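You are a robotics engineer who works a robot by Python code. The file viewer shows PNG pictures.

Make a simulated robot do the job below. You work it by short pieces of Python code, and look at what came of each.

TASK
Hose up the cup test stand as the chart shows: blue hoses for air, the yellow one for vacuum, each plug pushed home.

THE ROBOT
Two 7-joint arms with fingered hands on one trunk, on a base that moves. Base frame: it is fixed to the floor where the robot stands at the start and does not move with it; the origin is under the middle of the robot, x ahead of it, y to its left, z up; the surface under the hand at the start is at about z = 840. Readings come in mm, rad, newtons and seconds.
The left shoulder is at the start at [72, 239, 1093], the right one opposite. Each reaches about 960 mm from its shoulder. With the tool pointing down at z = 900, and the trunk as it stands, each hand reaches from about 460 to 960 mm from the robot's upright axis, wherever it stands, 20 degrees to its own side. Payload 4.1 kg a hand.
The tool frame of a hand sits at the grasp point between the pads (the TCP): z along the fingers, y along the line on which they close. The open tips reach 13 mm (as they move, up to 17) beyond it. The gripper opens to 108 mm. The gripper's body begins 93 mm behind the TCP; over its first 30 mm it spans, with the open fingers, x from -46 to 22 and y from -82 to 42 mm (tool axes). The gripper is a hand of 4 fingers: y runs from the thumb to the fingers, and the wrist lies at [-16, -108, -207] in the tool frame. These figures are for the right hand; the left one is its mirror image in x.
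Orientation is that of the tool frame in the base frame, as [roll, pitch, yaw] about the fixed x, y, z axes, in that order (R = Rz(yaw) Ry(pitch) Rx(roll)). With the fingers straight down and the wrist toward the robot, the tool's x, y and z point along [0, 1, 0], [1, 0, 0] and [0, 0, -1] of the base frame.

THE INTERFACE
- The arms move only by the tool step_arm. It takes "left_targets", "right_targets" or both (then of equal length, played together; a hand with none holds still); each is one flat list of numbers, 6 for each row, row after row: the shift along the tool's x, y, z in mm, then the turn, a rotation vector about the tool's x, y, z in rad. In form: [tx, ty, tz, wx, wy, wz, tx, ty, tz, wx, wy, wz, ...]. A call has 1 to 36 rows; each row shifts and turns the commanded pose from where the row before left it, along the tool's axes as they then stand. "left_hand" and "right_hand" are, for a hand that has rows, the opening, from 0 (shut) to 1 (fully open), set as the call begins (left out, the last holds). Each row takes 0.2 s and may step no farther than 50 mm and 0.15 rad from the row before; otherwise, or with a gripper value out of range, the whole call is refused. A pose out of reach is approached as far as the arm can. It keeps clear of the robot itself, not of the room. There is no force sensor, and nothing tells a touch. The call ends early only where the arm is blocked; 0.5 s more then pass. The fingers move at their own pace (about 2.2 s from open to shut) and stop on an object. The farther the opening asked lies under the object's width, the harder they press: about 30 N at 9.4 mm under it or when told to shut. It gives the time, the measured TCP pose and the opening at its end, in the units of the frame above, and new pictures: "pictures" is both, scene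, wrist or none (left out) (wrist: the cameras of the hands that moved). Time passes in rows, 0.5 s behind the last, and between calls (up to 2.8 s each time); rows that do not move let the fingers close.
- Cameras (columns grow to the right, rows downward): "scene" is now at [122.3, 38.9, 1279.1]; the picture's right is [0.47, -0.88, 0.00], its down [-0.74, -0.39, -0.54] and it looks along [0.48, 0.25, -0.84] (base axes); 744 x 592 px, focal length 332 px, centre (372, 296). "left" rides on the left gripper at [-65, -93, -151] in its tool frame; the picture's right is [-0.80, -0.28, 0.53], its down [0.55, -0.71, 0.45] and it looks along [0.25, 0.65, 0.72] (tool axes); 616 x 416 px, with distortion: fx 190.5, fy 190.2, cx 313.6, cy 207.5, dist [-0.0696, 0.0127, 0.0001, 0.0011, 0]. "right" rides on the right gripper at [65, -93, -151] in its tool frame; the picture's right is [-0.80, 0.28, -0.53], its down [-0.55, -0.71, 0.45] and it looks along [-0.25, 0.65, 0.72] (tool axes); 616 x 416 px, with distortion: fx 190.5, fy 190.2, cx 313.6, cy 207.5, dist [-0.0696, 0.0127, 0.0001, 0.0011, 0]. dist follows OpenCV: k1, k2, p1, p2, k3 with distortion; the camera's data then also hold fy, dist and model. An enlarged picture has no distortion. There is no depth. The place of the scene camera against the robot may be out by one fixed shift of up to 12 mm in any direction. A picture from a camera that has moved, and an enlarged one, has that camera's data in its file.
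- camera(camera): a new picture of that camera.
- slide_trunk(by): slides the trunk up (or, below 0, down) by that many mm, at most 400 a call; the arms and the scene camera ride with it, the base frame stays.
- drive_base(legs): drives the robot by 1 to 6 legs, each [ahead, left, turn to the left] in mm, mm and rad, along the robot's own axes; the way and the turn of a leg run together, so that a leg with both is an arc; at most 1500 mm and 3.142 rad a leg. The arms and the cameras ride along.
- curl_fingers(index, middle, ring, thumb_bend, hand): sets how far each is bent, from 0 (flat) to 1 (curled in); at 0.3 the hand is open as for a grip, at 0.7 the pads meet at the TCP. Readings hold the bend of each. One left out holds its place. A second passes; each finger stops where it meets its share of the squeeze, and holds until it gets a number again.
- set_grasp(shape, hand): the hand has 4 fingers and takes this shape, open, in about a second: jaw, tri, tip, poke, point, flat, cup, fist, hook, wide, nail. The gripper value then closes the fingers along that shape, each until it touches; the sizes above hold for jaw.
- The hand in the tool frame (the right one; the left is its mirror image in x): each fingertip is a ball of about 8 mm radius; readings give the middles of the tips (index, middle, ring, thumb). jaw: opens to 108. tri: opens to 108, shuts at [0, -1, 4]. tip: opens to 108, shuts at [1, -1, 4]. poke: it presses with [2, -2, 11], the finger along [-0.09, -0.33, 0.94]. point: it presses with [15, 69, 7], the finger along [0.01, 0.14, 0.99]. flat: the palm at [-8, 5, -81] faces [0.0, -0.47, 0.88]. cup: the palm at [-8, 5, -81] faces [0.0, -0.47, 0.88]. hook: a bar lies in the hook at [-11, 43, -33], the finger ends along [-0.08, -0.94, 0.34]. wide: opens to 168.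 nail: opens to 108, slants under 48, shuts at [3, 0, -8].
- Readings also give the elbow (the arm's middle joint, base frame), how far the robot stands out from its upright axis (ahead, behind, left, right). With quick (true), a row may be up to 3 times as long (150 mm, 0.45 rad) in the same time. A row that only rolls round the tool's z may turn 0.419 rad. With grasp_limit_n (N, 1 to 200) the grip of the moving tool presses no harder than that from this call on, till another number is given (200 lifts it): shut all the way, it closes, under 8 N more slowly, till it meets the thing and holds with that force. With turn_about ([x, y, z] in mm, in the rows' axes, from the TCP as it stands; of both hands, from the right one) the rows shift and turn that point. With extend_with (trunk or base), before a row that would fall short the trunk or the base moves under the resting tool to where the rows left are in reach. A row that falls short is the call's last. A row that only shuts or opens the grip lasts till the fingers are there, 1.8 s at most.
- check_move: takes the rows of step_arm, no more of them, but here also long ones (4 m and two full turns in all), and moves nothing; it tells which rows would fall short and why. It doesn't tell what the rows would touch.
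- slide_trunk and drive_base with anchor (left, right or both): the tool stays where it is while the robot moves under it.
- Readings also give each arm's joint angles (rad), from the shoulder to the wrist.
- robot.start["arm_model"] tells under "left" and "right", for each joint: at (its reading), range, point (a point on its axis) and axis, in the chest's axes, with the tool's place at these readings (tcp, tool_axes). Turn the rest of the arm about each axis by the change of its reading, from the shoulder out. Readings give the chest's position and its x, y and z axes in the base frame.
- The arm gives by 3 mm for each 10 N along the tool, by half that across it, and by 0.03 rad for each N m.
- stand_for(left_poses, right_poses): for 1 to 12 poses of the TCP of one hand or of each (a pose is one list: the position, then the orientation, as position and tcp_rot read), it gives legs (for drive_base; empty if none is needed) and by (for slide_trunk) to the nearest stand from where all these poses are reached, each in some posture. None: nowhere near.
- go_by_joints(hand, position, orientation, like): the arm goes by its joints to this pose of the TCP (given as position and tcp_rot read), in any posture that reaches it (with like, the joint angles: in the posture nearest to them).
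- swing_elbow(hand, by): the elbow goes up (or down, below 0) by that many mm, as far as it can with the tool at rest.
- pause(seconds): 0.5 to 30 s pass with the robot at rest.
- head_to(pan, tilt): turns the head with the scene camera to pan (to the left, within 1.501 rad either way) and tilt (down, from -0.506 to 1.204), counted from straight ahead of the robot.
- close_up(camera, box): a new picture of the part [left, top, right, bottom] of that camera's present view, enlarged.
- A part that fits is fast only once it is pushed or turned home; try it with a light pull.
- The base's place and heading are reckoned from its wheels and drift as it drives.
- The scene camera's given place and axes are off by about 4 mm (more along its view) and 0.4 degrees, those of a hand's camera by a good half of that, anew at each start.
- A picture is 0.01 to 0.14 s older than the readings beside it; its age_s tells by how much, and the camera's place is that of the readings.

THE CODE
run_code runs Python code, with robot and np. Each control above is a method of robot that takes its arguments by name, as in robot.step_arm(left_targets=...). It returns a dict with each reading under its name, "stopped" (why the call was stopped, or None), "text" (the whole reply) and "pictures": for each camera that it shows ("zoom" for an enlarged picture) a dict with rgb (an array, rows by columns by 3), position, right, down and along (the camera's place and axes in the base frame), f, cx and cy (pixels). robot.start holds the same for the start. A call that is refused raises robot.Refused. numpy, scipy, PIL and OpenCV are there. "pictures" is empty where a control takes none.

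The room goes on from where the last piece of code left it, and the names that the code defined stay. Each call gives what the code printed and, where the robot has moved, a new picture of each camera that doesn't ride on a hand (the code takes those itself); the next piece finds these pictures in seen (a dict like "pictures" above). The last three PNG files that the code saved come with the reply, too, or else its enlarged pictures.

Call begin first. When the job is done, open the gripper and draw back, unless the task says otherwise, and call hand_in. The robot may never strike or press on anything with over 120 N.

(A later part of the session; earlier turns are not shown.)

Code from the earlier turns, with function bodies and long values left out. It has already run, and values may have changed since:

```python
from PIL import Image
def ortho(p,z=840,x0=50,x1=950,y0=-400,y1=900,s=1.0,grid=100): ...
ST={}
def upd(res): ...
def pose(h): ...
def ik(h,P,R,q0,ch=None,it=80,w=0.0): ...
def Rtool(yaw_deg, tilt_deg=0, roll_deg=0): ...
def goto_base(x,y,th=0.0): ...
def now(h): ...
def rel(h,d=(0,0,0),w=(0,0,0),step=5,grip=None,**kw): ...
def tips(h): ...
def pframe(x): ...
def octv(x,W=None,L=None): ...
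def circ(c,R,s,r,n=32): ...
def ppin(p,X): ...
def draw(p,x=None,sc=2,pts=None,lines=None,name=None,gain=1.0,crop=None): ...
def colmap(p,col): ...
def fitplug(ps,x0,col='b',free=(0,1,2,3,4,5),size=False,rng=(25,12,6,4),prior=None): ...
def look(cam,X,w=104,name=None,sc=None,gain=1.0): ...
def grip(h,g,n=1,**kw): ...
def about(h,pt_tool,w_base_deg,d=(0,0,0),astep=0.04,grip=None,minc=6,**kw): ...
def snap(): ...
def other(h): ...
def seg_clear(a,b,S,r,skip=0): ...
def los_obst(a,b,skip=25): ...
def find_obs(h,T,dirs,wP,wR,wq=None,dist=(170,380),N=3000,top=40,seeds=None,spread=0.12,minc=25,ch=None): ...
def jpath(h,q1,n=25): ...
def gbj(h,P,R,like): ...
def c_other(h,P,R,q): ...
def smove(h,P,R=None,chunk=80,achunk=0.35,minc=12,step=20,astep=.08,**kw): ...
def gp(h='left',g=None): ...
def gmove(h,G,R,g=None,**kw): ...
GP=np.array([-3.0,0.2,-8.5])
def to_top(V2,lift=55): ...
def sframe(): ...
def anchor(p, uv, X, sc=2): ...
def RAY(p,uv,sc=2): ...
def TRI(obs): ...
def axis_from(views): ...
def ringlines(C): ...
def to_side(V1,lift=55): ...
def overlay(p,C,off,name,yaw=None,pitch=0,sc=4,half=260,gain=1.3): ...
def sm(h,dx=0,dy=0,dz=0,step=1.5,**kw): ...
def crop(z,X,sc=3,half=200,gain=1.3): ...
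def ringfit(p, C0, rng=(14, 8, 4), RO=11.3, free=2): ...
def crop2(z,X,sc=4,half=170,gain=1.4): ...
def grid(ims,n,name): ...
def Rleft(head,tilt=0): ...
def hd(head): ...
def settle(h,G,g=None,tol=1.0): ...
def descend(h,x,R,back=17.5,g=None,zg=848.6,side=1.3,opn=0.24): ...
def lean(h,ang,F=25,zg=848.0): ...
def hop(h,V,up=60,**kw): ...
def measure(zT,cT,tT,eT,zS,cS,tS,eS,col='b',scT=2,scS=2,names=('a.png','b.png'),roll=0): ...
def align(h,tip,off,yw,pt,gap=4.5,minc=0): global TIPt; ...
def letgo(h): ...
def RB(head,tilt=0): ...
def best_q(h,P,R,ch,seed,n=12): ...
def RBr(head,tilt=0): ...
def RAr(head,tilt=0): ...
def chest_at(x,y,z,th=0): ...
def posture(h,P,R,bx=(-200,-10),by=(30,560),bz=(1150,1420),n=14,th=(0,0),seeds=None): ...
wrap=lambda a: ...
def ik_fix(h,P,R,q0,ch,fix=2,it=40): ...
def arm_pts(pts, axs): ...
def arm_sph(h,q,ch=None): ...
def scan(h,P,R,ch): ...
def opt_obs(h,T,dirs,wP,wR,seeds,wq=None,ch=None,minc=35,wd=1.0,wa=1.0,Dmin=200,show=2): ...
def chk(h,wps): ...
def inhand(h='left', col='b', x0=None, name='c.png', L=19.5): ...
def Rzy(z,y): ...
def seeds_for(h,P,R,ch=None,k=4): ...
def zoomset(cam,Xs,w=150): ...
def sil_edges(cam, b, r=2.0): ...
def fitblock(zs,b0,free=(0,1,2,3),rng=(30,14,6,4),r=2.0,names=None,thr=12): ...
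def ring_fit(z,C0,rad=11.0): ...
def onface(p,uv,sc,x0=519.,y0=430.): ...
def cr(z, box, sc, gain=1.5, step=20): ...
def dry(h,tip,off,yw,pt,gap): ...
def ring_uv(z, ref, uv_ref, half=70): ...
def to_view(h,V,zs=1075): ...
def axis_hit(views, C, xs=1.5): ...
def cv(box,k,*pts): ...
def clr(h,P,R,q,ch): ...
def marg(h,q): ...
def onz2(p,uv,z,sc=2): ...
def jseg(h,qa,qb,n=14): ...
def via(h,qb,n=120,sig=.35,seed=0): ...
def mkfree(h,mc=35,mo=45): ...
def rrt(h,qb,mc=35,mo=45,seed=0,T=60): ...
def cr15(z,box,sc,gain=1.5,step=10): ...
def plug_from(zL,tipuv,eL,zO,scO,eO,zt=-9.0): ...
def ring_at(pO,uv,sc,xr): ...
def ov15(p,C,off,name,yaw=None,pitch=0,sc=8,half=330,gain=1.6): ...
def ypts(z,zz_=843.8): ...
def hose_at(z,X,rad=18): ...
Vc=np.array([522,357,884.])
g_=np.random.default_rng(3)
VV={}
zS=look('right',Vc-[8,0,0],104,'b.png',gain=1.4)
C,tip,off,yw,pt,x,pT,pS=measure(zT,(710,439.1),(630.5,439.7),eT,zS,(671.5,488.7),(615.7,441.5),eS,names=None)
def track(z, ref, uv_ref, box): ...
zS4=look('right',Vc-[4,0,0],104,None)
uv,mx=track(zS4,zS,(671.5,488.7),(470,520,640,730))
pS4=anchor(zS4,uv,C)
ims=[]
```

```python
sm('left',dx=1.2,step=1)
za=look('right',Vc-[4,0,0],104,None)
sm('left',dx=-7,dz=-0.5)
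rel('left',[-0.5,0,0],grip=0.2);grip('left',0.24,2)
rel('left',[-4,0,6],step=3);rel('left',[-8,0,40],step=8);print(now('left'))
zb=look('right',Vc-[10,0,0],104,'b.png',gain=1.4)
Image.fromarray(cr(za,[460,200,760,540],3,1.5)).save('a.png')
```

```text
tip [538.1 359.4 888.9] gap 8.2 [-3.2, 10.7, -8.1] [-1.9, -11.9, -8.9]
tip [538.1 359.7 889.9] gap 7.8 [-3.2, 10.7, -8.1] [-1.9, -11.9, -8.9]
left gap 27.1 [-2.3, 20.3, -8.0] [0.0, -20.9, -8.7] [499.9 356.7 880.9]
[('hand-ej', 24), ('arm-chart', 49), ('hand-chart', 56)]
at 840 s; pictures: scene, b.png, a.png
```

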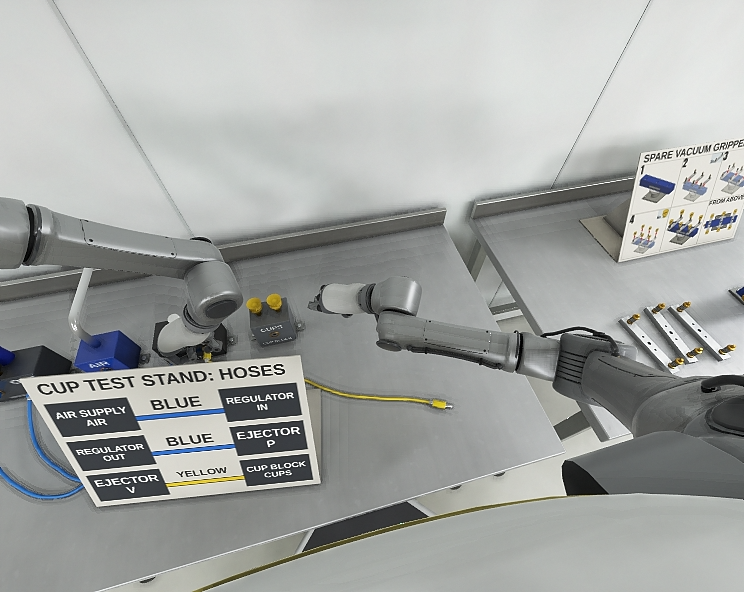

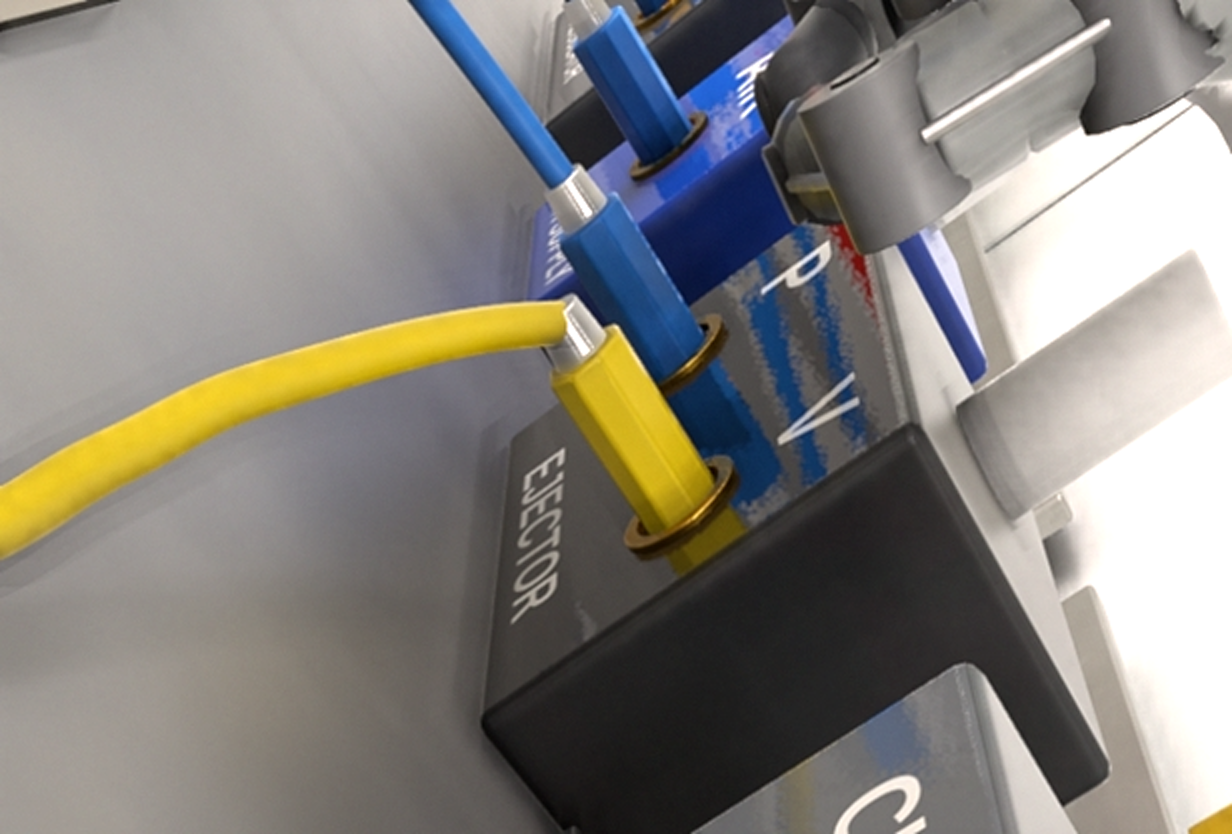

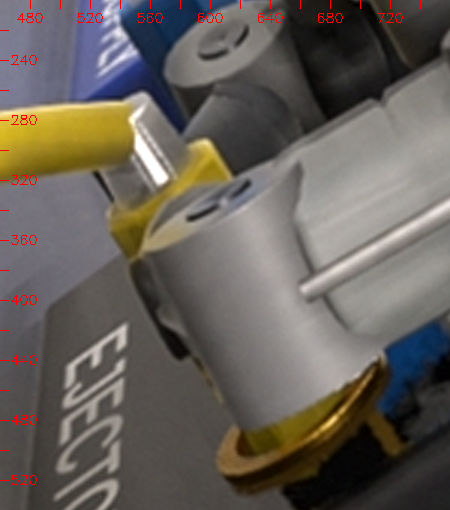

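```python
P,R=pose('left');smove('left',[P[0]+5,P[1],1010],R,minc=12);smove('left',[500,340,1160],RB(-5,0),minc=15)
P,R=pose('right');smove('right',[P[0],P[1]-10,1020],R,minc=20);smove('right',[520,-230,1100],Rtool(70,0),minc=30)
sc_=snap();Image.fromarray(ortho(sc_,844,100,700,-400,450,1.2)).save('a.png')
zy=look('scene',[290,-130,847],124,'b.png')
for cz in (1404,1300,1220):
    ch=chest_at(-37,81,cz,0.026);print(cz)
    for G,hd_ in (([295,-125,849],-105),([400,-140,849],-80),([450,-140,849],-70),([400,-60,900],-60)):
        R=RB(hd_,0);P=np.array(G)-R@GP;q,e=ik('left',P,R,[1.6,-.2,-2.03,1.27,-2.07,1.18,-.84],ch);print('  ',G,hd_,q.round(2),round(float(e),3),marg('left',q),[c for c in clr('left',P,R,q,ch) if c[0]!='hand-table'][:3])
```

```text
left at [ 492.6  355.7 1010.7] err [ 1.4 -1.7  0.7] [ 0.  -0.1 -0. ] q [ 1.58  0.78 -2.04  1.67 -1.72  1.44 -0.31] [('hand-chart', 61), ('hand-ej', 64), ('hand-cup', 88)]
left at [ 499.5  341.4 1160.2] err [-0.5  1.4  0.2] [-0.1 -0.   0.3] q [ 1.83  0.92 -1.98  1.83 -1.62  1.56 -0.49] [('hand-chart', 125), ('hand-ej', 190), ('hand-cup', 201)]
right at [ 562.2   56.3 1018.9] err [-0.2 -1.5 -1.1] [0. 0. 0.] q [ 0.52  0.69 -0.96  2.    0.5  -0.64 -0.11] [('hand-cup', 93), ('hand-chart', 148), ('arm-chart', 161)]
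right at [ 520.8 -229.4 1101.5] err [0.8 0.6 1.5] [-0.4 -0.1  0.1] q [ 0.76  1.41 -0.91  2.05  1.75 -0.84 -0.54] [('hand-wall', 278), ('arm-wall', 298), ('hand-chart', 340)]
1404
   [295, -125, 849] -105 [ 1.46 -0.38 -2.11  1.38 -2.43  1.18 -0.87] 0.0 0.02 [('arm-chart', 120), ('arm-table', 155), ('hand-chart', 181)]
   [400, -140, 849] -80 [ 1.39 -0.38 -2.03  0.96 -2.2   1.19 -0.96] 0.002 0.02 [('arm-chart', 108), ('arm-table', 154), ('arm-gus', 210)]
   [450, -140, 849] -70 [ 1.3  -0.38 -1.93  0.72 -2.22  1.22 -1.07] 0.024 0.02 [('arm-chart', 89), ('arm-table', 153), ('arm-gus', 188)]
   [400, -60, 900] -60 [ 1.54 -0.24 -2.02  1.25 -2.    1.35 -0.61] 0.0 0.16 [('arm-chart', 137), ('hand-chart', 158), ('hand-cup', 186)]
1300
   [295, -125, 849] -105 [ 1.8  -0.32 -1.96  1.61 -2.24  1.19 -0.78] 0.0 0.08 [('arm-chart', 132), ('arm-table', 155), ('hand-chart', 181)]
   [400, -140, 849] -80 [ 1.69 -0.29 -1.94  1.24 -2.03  1.24 -0.89] 0.0 0.11 [('arm-chart', 109), ('arm-table', 154), ('arm-gus', 200)]
   [450, -140, 849] -70 [ 1.64 -0.29 -1.93  1.03 -1.95  1.27 -0.95] 0.0 0.11 [('arm-chart', 96), ('arm-table', 154), ('arm-gus', 187)]
   [400, -60, 900] -60 [ 1.74 -0.12 -1.88  1.46 -1.89  1.43 -0.6 ] 0.0 0.28 [('arm-chart', 129), ('hand-chart', 158), ('hand-cup', 186)]
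1220
   [295, -125, 849] -105 [ 1.95 -0.22 -1.82  1.75 -2.13  1.22 -0.82] 0.0 0.19 [('arm-chart', 118), ('arm-table', 155), ('hand-chart', 181)]
   [400, -140, 849] -80 [ 1.84 -0.19 -1.83  1.38 -1.94  1.3  -0.9 ] 0.0 0.21 [('arm-chart', 95), ('arm-table', 154), ('arm-gus', 171)]
   [450, -140, 849] -70 [ 1.8  -0.2  -1.83  1.19 -1.87  1.33 -0.95] 0.0 0.21 [('arm-chart', 82), ('arm-table', 154), ('arm-gus', 158)]
   [400, -60, 900] -60 [ 1.88 -0.03 -1.78  1.57 -1.79  1.48 -0.63] 0.0 0.37 [('arm-chart', 119), ('hand-chart', 158), ('hand-cup', 186)]
at 853 s; pictures: scene, a.png, b.png
```

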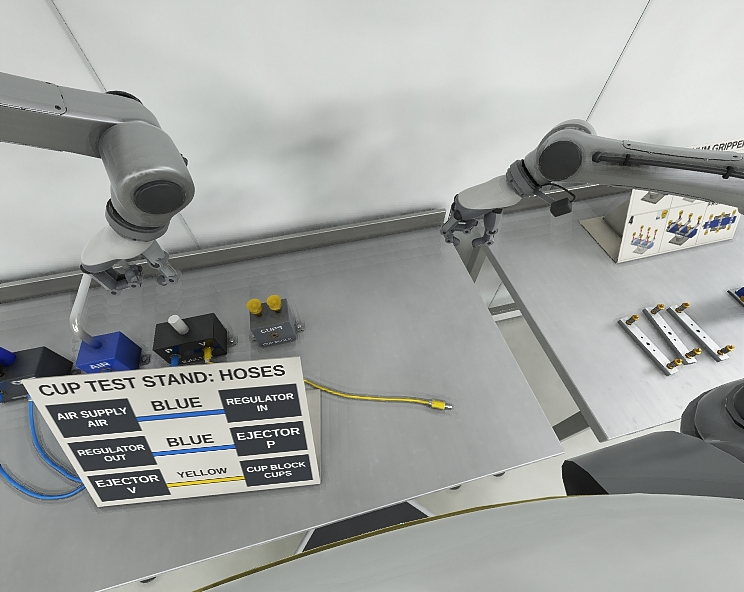

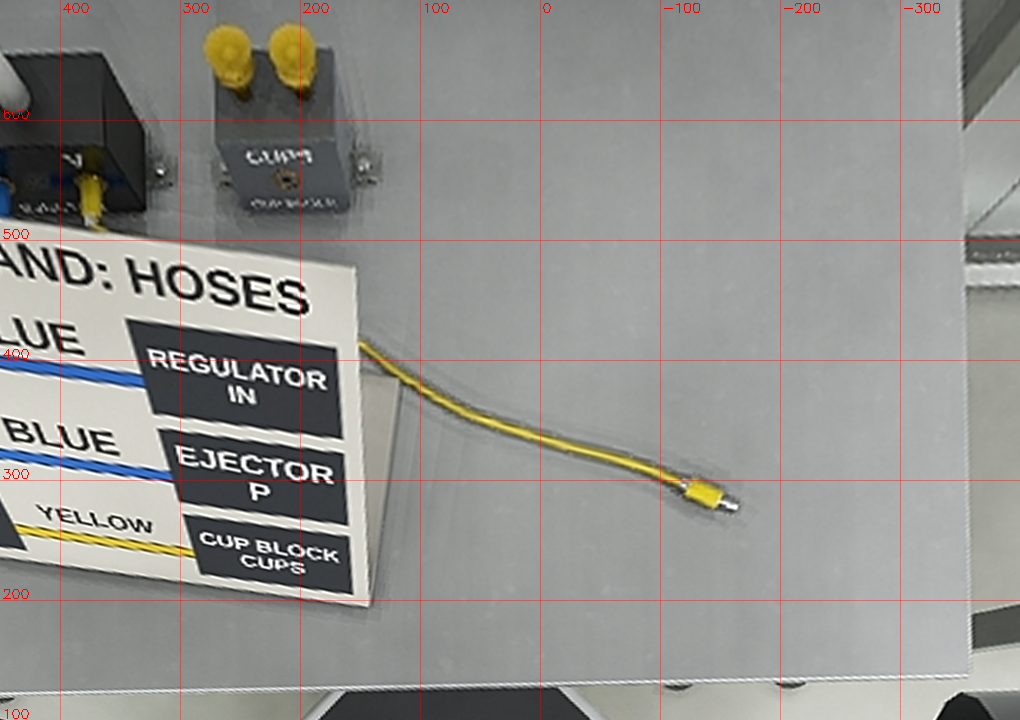

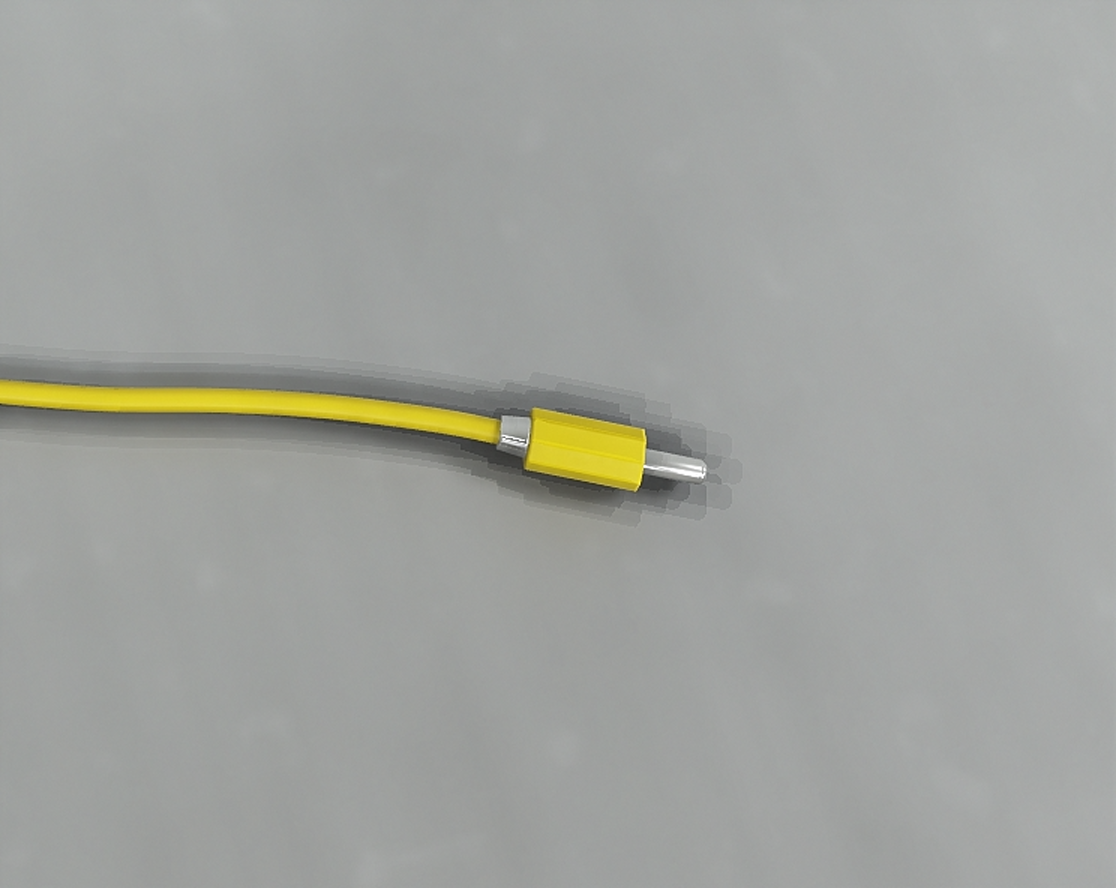

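```python
for bx,by,cz in ((-100,45,1280),(-100,45,1340),(-70,45,1260),(-130,30,1280)):
    ch=chest_at(bx,by,cz,0.026);print(bx,by,cz)
    for G,hd_ in (([291,-132,950],-104),([291,-132,849],-104),([420,-50,930],-50),([478,202,885],1),([506,202,885],1)):
        R=RB(hd_,0);P=np.array(G)-R@GP;q,e=ik('left',P,R,[1.6,-.2,-2.03,1.27,-2.07,1.18,-.84],ch);print('  ',G,hd_,q.round(2),round(float(e),3),marg('left',q),[c for c in clr('left',P,R,q,ch) if c[0]!='hand-table'][:3])
```

```text
-100 45 1280
   [291, -132, 950] -104 [ 2.   -0.04 -1.83  1.8  -2.1   1.14 -0.91] 0.0 0.37 [('hand-chart', 202), ('arm-chart', 203), ('arm-table', 255)]
   [291, -132, 849] -104 [ 1.82 -0.18 -1.98  1.66 -2.25  1.11 -0.84] 0.0 0.22 [('arm-chart', 141), ('arm-table', 155), ('hand-chart', 190)]
   [420, -50, 930] -50 [ 1.78  0.06 -1.87  1.42 -1.79  1.43 -0.7 ] 0.0 0.46 [('arm-chart', 138), ('hand-chart', 148), ('hand-cup', 171)]
   [478, 202, 885] 1 [ 1.57  0.46 -1.99  1.36 -1.61  1.48 -0.37] 0.0 0.53 [('hand-cup', 27), ('arm-chart', 55), ('hand-chart', 63)]
   [506, 202, 885] 1 [ 1.56  0.44 -1.99  1.25 -1.6   1.48 -0.46] 0.0 0.53 [('hand-cup', 0), ('hand-ej', 63), ('arm-chart', 83)]
-100 45 1340
   [291, -132, 950] -104 [ 1.9  -0.12 -1.92  1.72 -2.19  1.12 -0.86] 0.0 0.28 [('hand-chart', 202), ('arm-chart', 210), ('arm-table', 256)]
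   [291, -132, 849] -104 [ 1.7  -0.26 -2.08  1.53 -2.32  1.07 -0.81] 0.0 0.14 [('arm-chart', 151), ('arm-table', 155), ('hand-chart', 190)]
   [420, -50, 930] -50 [ 1.68 -0.01 -1.93  1.32 -1.86  1.38 -0.68] 0.0 0.39 [('arm-chart', 146), ('hand-chart', 148), ('hand-cup', 171)]
   [478, 202, 885] 1 [ 1.47  0.39 -2.01  1.24 -1.66  1.43 -0.38] 0.0 0.55 [('hand-cup', 27), ('arm-chart', 56), ('hand-chart', 63)]
   [506, 202, 885] 1 [ 1.46  0.37 -2.01  1.13 -1.65  1.43 -0.47] 0.0 0.56 [('hand-cup', 0), ('hand-ej', 63), ('arm-chart', 83)]
-70 45 1260
   [291, -132, 950] -104 [ 2.04 -0.04 -1.77  1.87 -2.06  1.2  -0.87] 0.0 0.36 [('arm-chart', 201), ('hand-chart', 202), ('arm-table', 256)]
   [291, -132, 849] -104 [ 1.87 -0.19 -1.93  1.74 -2.22  1.17 -0.78] 0.0 0.21 [('arm-chart', 139), ('arm-table', 155), ('hand-chart', 190)]
   [420, -50, 930] -50 [ 1.82  0.07 -1.84  1.52 -1.77  1.47 -0.62] 0.0 0.47 [('arm-chart', 141), ('hand-chart', 148), ('hand-cup', 171)]
   [478, 202, 885] 1 [ 1.6   0.5  -1.98  1.5  -1.61  1.5  -0.28] 0.0 0.51 [('hand-cup', 27), ('arm-chart', 54), ('hand-chart', 63)]
   [506, 202, 885] 1 [ 1.6   0.49 -1.98  1.4  -1.6   1.5  -0.37] 0.0 0.51 [('hand-cup', 0), ('hand-ej', 63), ('arm-chart', 82)]
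-130 30 1280
   [291, -132, 950] -104 [ 1.98  0.02 -1.87  1.79 -2.11  1.08 -0.96] 0.0 0.42 [('hand-chart', 202), ('arm-chart', 205), ('arm-table', 255)]
   [291, -132, 849] -104 [ 1.81 -0.12 -2.01  1.65 -2.26  1.05 -0.87] 0.0 0.28 [('arm-chart', 145), ('arm-table', 155), ('hand-chart', 190)]
   [420, -50, 930] -50 [ 1.77  0.1  -1.89  1.38 -1.8   1.39 -0.76] 0.0 0.5 [('arm-chart', 136), ('hand-chart', 148), ('hand-cup', 171)]
   [478, 202, 885] 1 [ 1.56  0.47 -2.    1.26 -1.61  1.46 -0.47] 0.0 0.54 [('hand-cup', 27), ('arm-chart', 57), ('hand-chart', 63)]
   [506, 202, 885] 1 [ 1.55  0.44 -2.    1.14 -1.6   1.46 -0.56] 0.0 0.54 [('hand-cup', 0), ('hand-ej', 63), ('arm-chart', 84)]
at 853 s; pictures: none, as the robot has not moved
```

```python
smove('left',[520,120,1220],RB(-30,0),minc=30)
smove('right',[600,-300,1200],Rtool(50,0),minc=30)
goto_base(-115,45,0.026)
r=upd(robot.slide_trunk(by=-122));print(r['stopped'],ST['chest position'],pose('left')[0],pose('right')[0],now('left'),now('right'))
smove('left',[380,-50,1040],RB(-70,0),minc=30)
smove('left',[294,-128,945],RB(-106,0),minc=30)
zl=look('left',[290,-136,847],104,'a.png',gain=1.1)
```

```text
left at [ 520.3  116.8 1220. ] err [ 0.3 -3.2  0. ] [-0.1 -0.   0.1] q [ 1.96  0.52 -1.78  1.63 -1.56  1.62 -0.7 ] [('hand-chart', 190), ('hand-cup', 248), ('hand-gus', 282)]
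right at [ 599.6 -298.2 1196.9] err [-0.4  1.8 -3.1] [ 0.2 -0.4  0.1] q [ 0.9   1.45 -0.85  1.85  1.78 -0.92 -0.32] [('hand-wall', 192), ('arm-wall', 258), ('arm-chart', 442)]
base [-114.4, 39.8, 0.019]
None [-111.3, 39.8, 1283.9] [ 443.8   81.5 1098.9] [ 521.5 -337.2 1075.3] [('hand-chart', 78), ('hand-cup', 163), ('hand-gus', 170)] [('hand-wall', 270), ('arm-wall', 336), ('arm-table', 395)]
left at [ 382.2  -50.2 1039.1] err [ 2.2 -0.2 -0.9] [-0.1 -0.  -0.3] q [ 1.96  0.27 -1.73  1.74 -1.83  1.4  -0.9 ] [('hand-chart', 132), ('arm-chart', 203), ('hand-gus', 226)]
left at [ 292.2 -127.   946. ] err [-1.8  1.   1. ] [-0.1  0.4 -0.1] q [ 1.89  0.05 -1.78  1.83 -2.17  1.19 -1.02] [('arm-chart', 184), ('hand-chart', 197), ('arm-table', 260)]
at 870 s; pictures: scene, a.png
```

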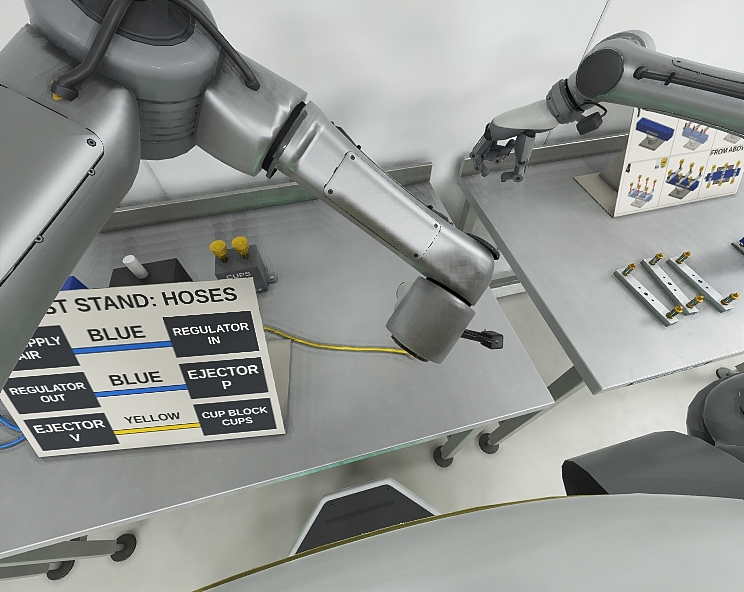

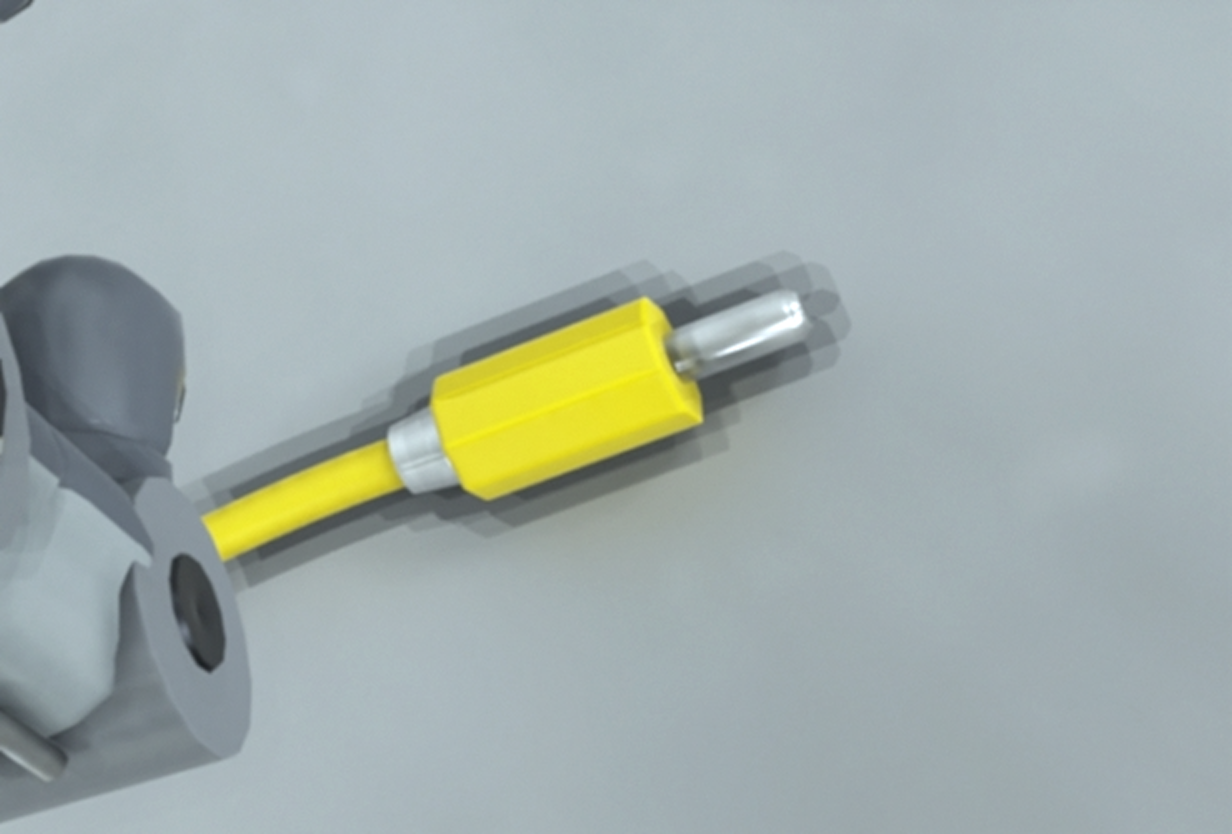

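```python
x0=np.r_[onz2(zl,(676,355),847.5),-112,0,0]
xf,r_,n_=fitplug([zl],x0,col='y',free=(0,1,3,5),rng=(20,10,5,3));print(x0,xf,r_,n_)
R=RB(xf[3]+2,0)
G=descend('left',xf,R,back=17.8,zg=848.3,side=0.5,opn=0.24)
za=look('left',gp('left')+8*hd(xf[3]),104,None)
grid([draw(zl,xf,sc=1),draw(za,sc=1,gain=1.2)],2,'a.png')
```

```text
[ 288.139 -146.251  847.5   -112.       0.       0.   ] [ 288.044 -145.566  847.5   -114.148    0.      -3.422] 0.4942281898125407 81
target [ 294.863 -129.135  848.3  ] at [ 294.526 -130.488  848.585] [-2.3, 20.3, -8.0] [0.0, -20.9, -8.7] [('arm-chart', 82), ('arm-table', 155), ('hand-chart', 175)]
at 875 s; pictures: scene, a.png
```

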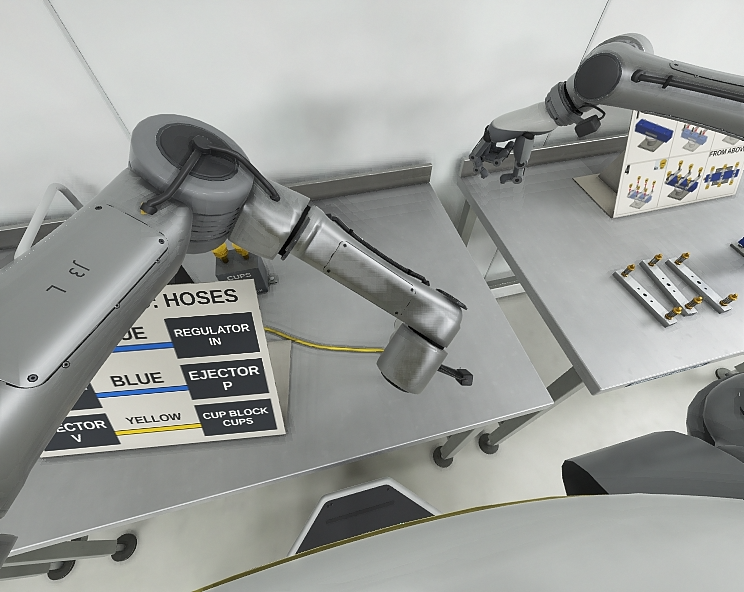

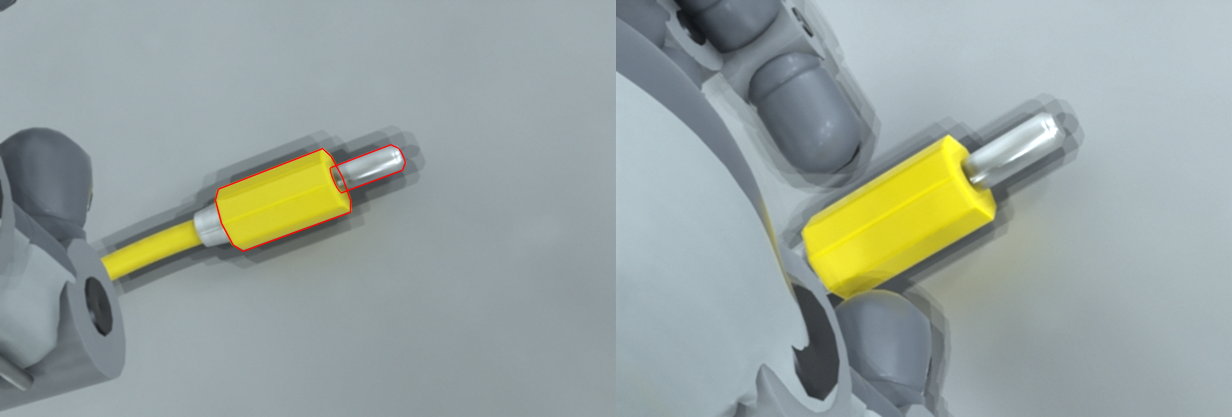

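```python
rel('left',-2.2*hd(xf[3])+[0,0,0.3],step=1.2)
z0=look('left',gp('left')+8*hd(xf[3]),104,None)
grip('left',0.0,2,grasp_limit_n=5)
za=look('left',gp('left')+8*hd(xf[3]),104,None)
rel('left',[0,0,16],step=8)
grip('left',0.0,1,grasp_limit_n=12);grip('left',0.0,2,grasp_limit_n=28)
rel('left',[0,2,20],step=8)
zb=look('left',gp('left')+8*hd(xf[3]),104,None)
grid([draw(z,sc=1,gain=1.2) for z in (z0,za,zb)],2,'a.png')
```

```text
left gap 10.4 [-3.5, 12.7, -8.3] [-0.5, -12.4, -8.6] [ 296.6 -125.5  840.3]
left gap 9.7 [-2.9, 13.1, -8.1] [-1.4, -12.0, -9.0] [ 296.8 -125.   854.7]
left gap 9.0 [-2.9, 13.1, -8.1] [-1.6, -11.2, -8.7] [ 296.9 -125.   854.7]
at 881 s; pictures: scene, a.png
```

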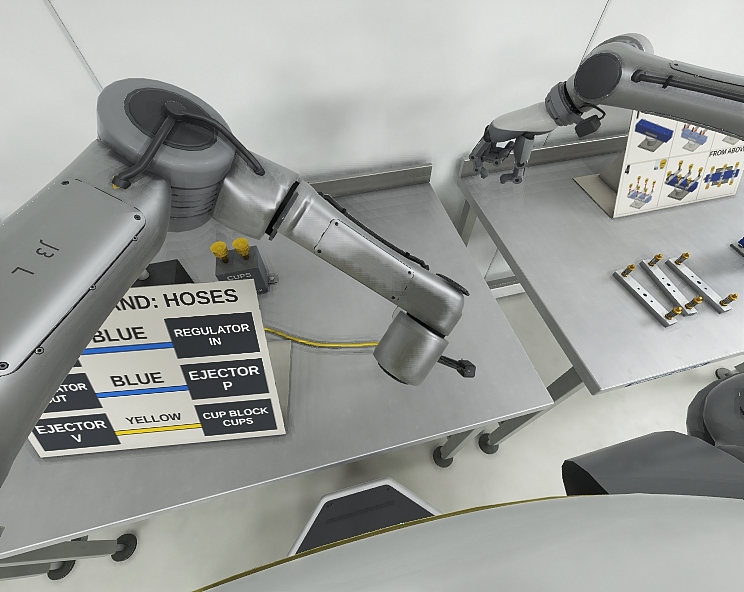

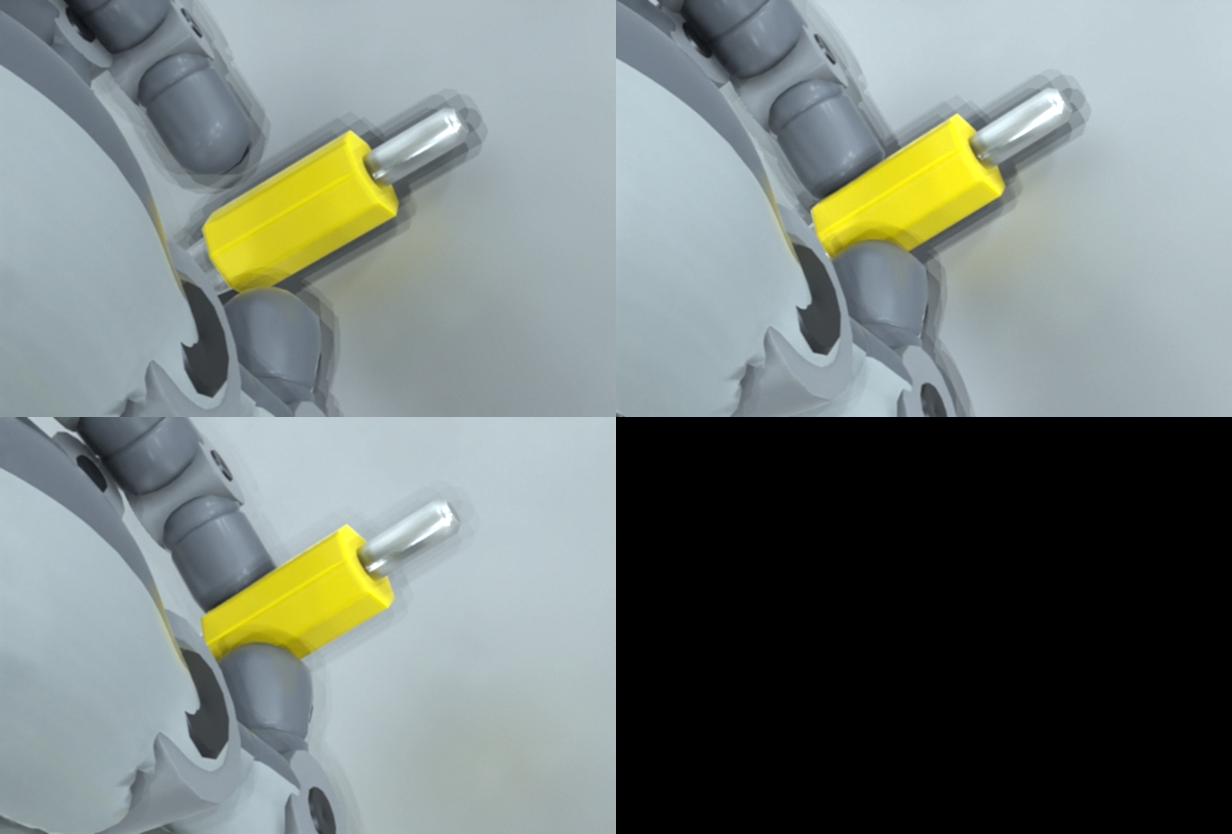

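```python
gmove('left',[380,-95,905],RB(-70,0),step=12,minc=15)
s1=snap()
gmove('left',[445,-10,905],RB(-35,0),step=12,minc=15)
s2=snap()
gmove('left',[468,90,900],RB(-8,0),step=12,minc=15)
s3=snap()
grid([draw(s,sc=1) for s in (s1,s2,s3)],2,'a.png')
pl=robot.camera(camera='left')['pictures']['left'];draw(pl,name='b.png')
```

```text
left at [378.7 -92.4 899.6] err [-0.086 -0.151  3.1  ] [-0.2  0.3  0. ] q [ 1.62  0.05 -1.73  1.5  -2.12  1.47 -0.9 ] [('arm-chart', 102), ('hand-chart', 182), ('arm-gus', 196)]
left at [443.1  -9.6 894.5] err [ 0.672 -1.157 -2.   ] [ 0.   0.1 -0.3] q [ 1.54  0.14 -1.71  1.29 -1.96  1.62 -0.68] [('arm-chart', 81), ('hand-cup', 117), ('hand-chart', 139)]
left at [468.2  89.1 892.1] err [ 3.199 -1.119  0.6  ] [0.1 0.  0.2] q [ 1.45  0.3  -1.67  1.23 -1.85  1.73 -0.48] [('hand-cup', 35), ('arm-chart', 73), ('hand-gus', 96)]
at 888 s; pictures: scene, a.png, b.png
```

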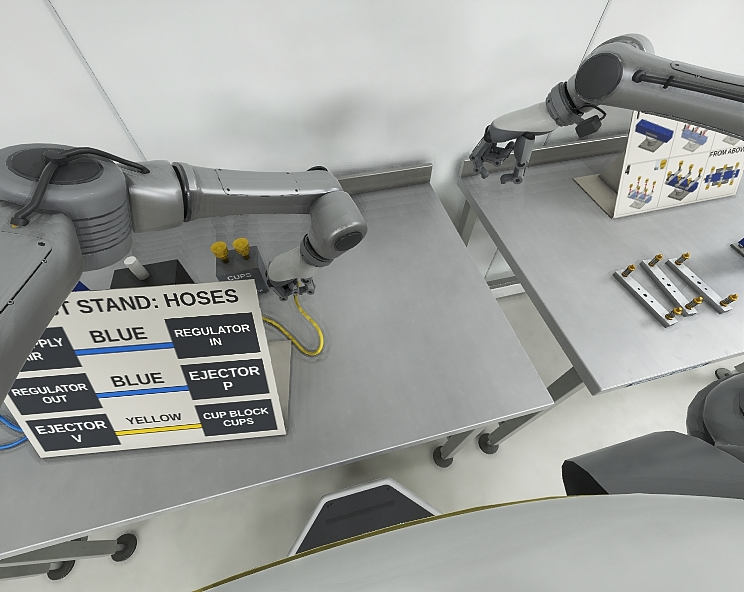

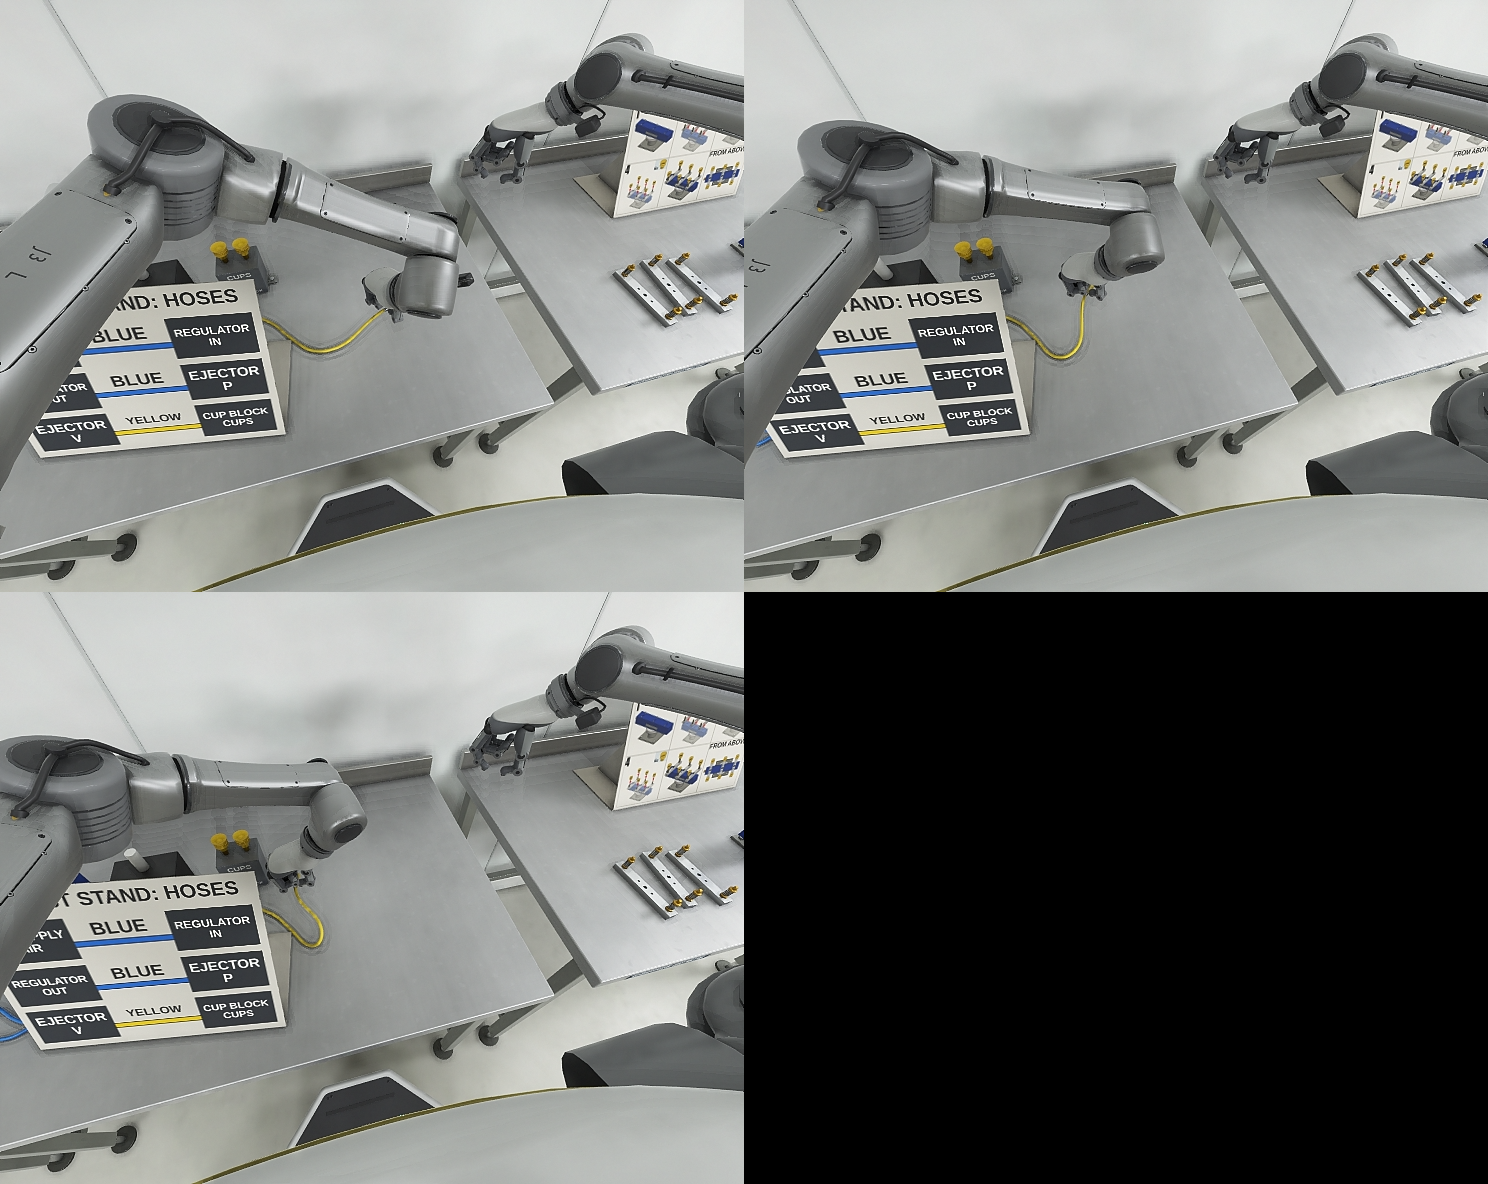

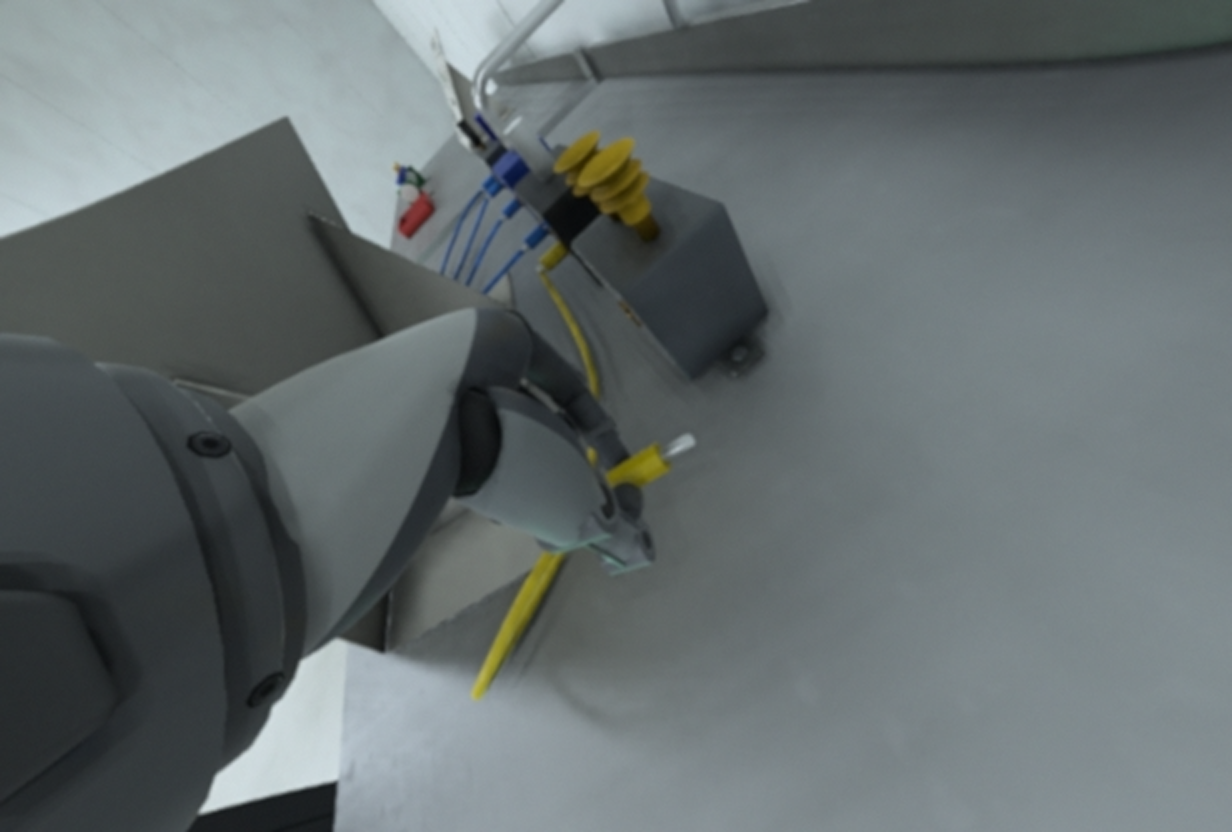

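```python
gmove('left',[472,160,895],RB(0,0),step=10,minc=15)
gmove('left',[476,202,887],RB(1,0),step=8,minc=15)
z1=look('left',gp('left')+[32,0,0],104,'b.png',gain=1.2)
wP,wR=pose('left');wP2=wP+[10,0,0];Cc=np.array([525,202,884.])
qr=np.array(ST['right_joint angles'])
sds=[qr,np.array([.43,.56,-1.03,1.7,.44,-.4,-.23]),np.array([.8,.45,-.97,1.72,.92,-.91,.08]),np.array([.6,.6,-1.,1.6,1.0,-.8,0.])]+[qr+g_.normal(0,.4,7) for _ in range(3)]
for d in ([-.25,-.95,.2],[-.15,-.7,.7]):
    print(d);VV[d[2]]=opt_obs('right',Cc-[6,0,0],d,wP2,wR,sds,minc=35,wd=1.0,wa=1.0,show=4)
print(ST['left_joint angles'])
```

```text
left at [465.5 161.2 886.6] err [-3.5  1.4  0.1] [ 0.1 -0.  -0. ] q [ 1.42  0.45 -1.68  1.32 -1.83  1.72 -0.4 ] [('hand-cup', 43), ('hand-gus', 63), ('arm-chart', 66)]
left at [472.7 201.2 878.7] err [-0.304 -0.548  0.2  ] [-0.  -0.3 -0.1] q [ 1.4   0.52 -1.7   1.34 -1.86  1.68 -0.42] [('hand-cup', 29), ('arm-chart', 51), ('hand-chart', 59)]
[-0.25, -0.95, 0.2]
0.46 [546. -22. 896.] z [ 0.32  0.36 -0.88] y [0.07 0.91 0.4 ] q [ 0.9   0.87 -1.21  1.72  1.73 -0.32 -0.93] d [-0.24 -0.94  0.24] 373 {'cl': 35, 'c2': 87, 'own': 39, 'lw': 6, 'lo': 21, 'px': array([ -8., -16.])}
0.91 [532. -73. 895.] z [ 0.    0.49 -0.87] y [0.56 0.73 0.41] q [ 0.69  0.88 -0.9   1.68  1.76 -0.51 -0.47] d [-0.22 -0.93  0.3 ] 415 {'cl': 34, 'c2': 142, 'own': 39, 'lw': 6, 'lo': 20, 'px': array([-20., -16.])}
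1.27 [478. -62. 893.] z [-0.27  0.86 -0.43] y [ 0.96  0.26 -0.09] q [ 0.67  0.97 -1.07  1.74  2.05 -0.3   0.31] d [-0.22 -0.92  0.33] 425 {'cl': 34, 'c2': 178, 'own': 39, 'lw': 6, 'lo': 19, 'px': array([-24.,  -0.])}
14.8 [163.  83. 955.] z [-0.79  0.55 -0.27] y [ 0.59  0.81 -0.06] q [ 1.11  0.85 -1.99  2.27  1.05  0.23  1.15] d [-0.69 -0.6   0.41] 441 {'cl': 34, 'c2': 155, 'own': 19, 'lw': 2, 'lo': 47, 'px': array([ 45., -37.])}
[-0.15, -0.7, 0.7]
0.41 [ 624.   71. 1066.] z [ 0.34  0.47 -0.82] y [0.28 0.78 0.56] q [ 1.05  0.73 -1.07  1.68  1.22 -0.34 -0.11] d [-0.09 -0.71  0.7 ] 349 {'cl': 120, 'c2': 49, 'own': 39, 'lw': 6, 'lo': 11, 'px': array([-44.,   9.])}
0.43 [562.  30. 964.] z [ 0.23  0.89 -0.39] y [ 0.83 -0.39 -0.41] q [ 0.39  0.28 -0.52  1.85  0.33 -1.04  1.85] d [-0.1  -0.74  0.67] 346 {'cl': 51, 'c2': 50, 'own': 25, 'lw': 6, 'lo': 12, 'px': array([-16.,  35.])}
0.55 [ 614.   61. 1117.] z [ 0.46  0.54 -0.71] y [0.04 0.78 0.62] q [ 1.01  0.78 -0.93  1.76  1.5  -0.34 -0.58] d [-0.09 -0.72  0.68] 380 {'cl': 161, 'c2': 49, 'own': 39, 'lw': 6, 'lo': 11, 'px': array([-49.,   9.])}
0.66 [ 572.    4. 1022.] z [-0.01  0.23 -0.97] y [0.36 0.91 0.21] q [ 1.06  0.79 -0.99  1.67  1.56 -0.83 -0.22] d [-0.1  -0.73  0.67] 403 {'cl': 137, 'c2': 49, 'own': 39, 'lw': 6, 'lo': 11, 'px': array([-21.,  -5.])}
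[1.396, 0.525, -1.698, 1.344, -1.855, 1.681, -0.424]
at 892 s; pictures: scene, b.png
```

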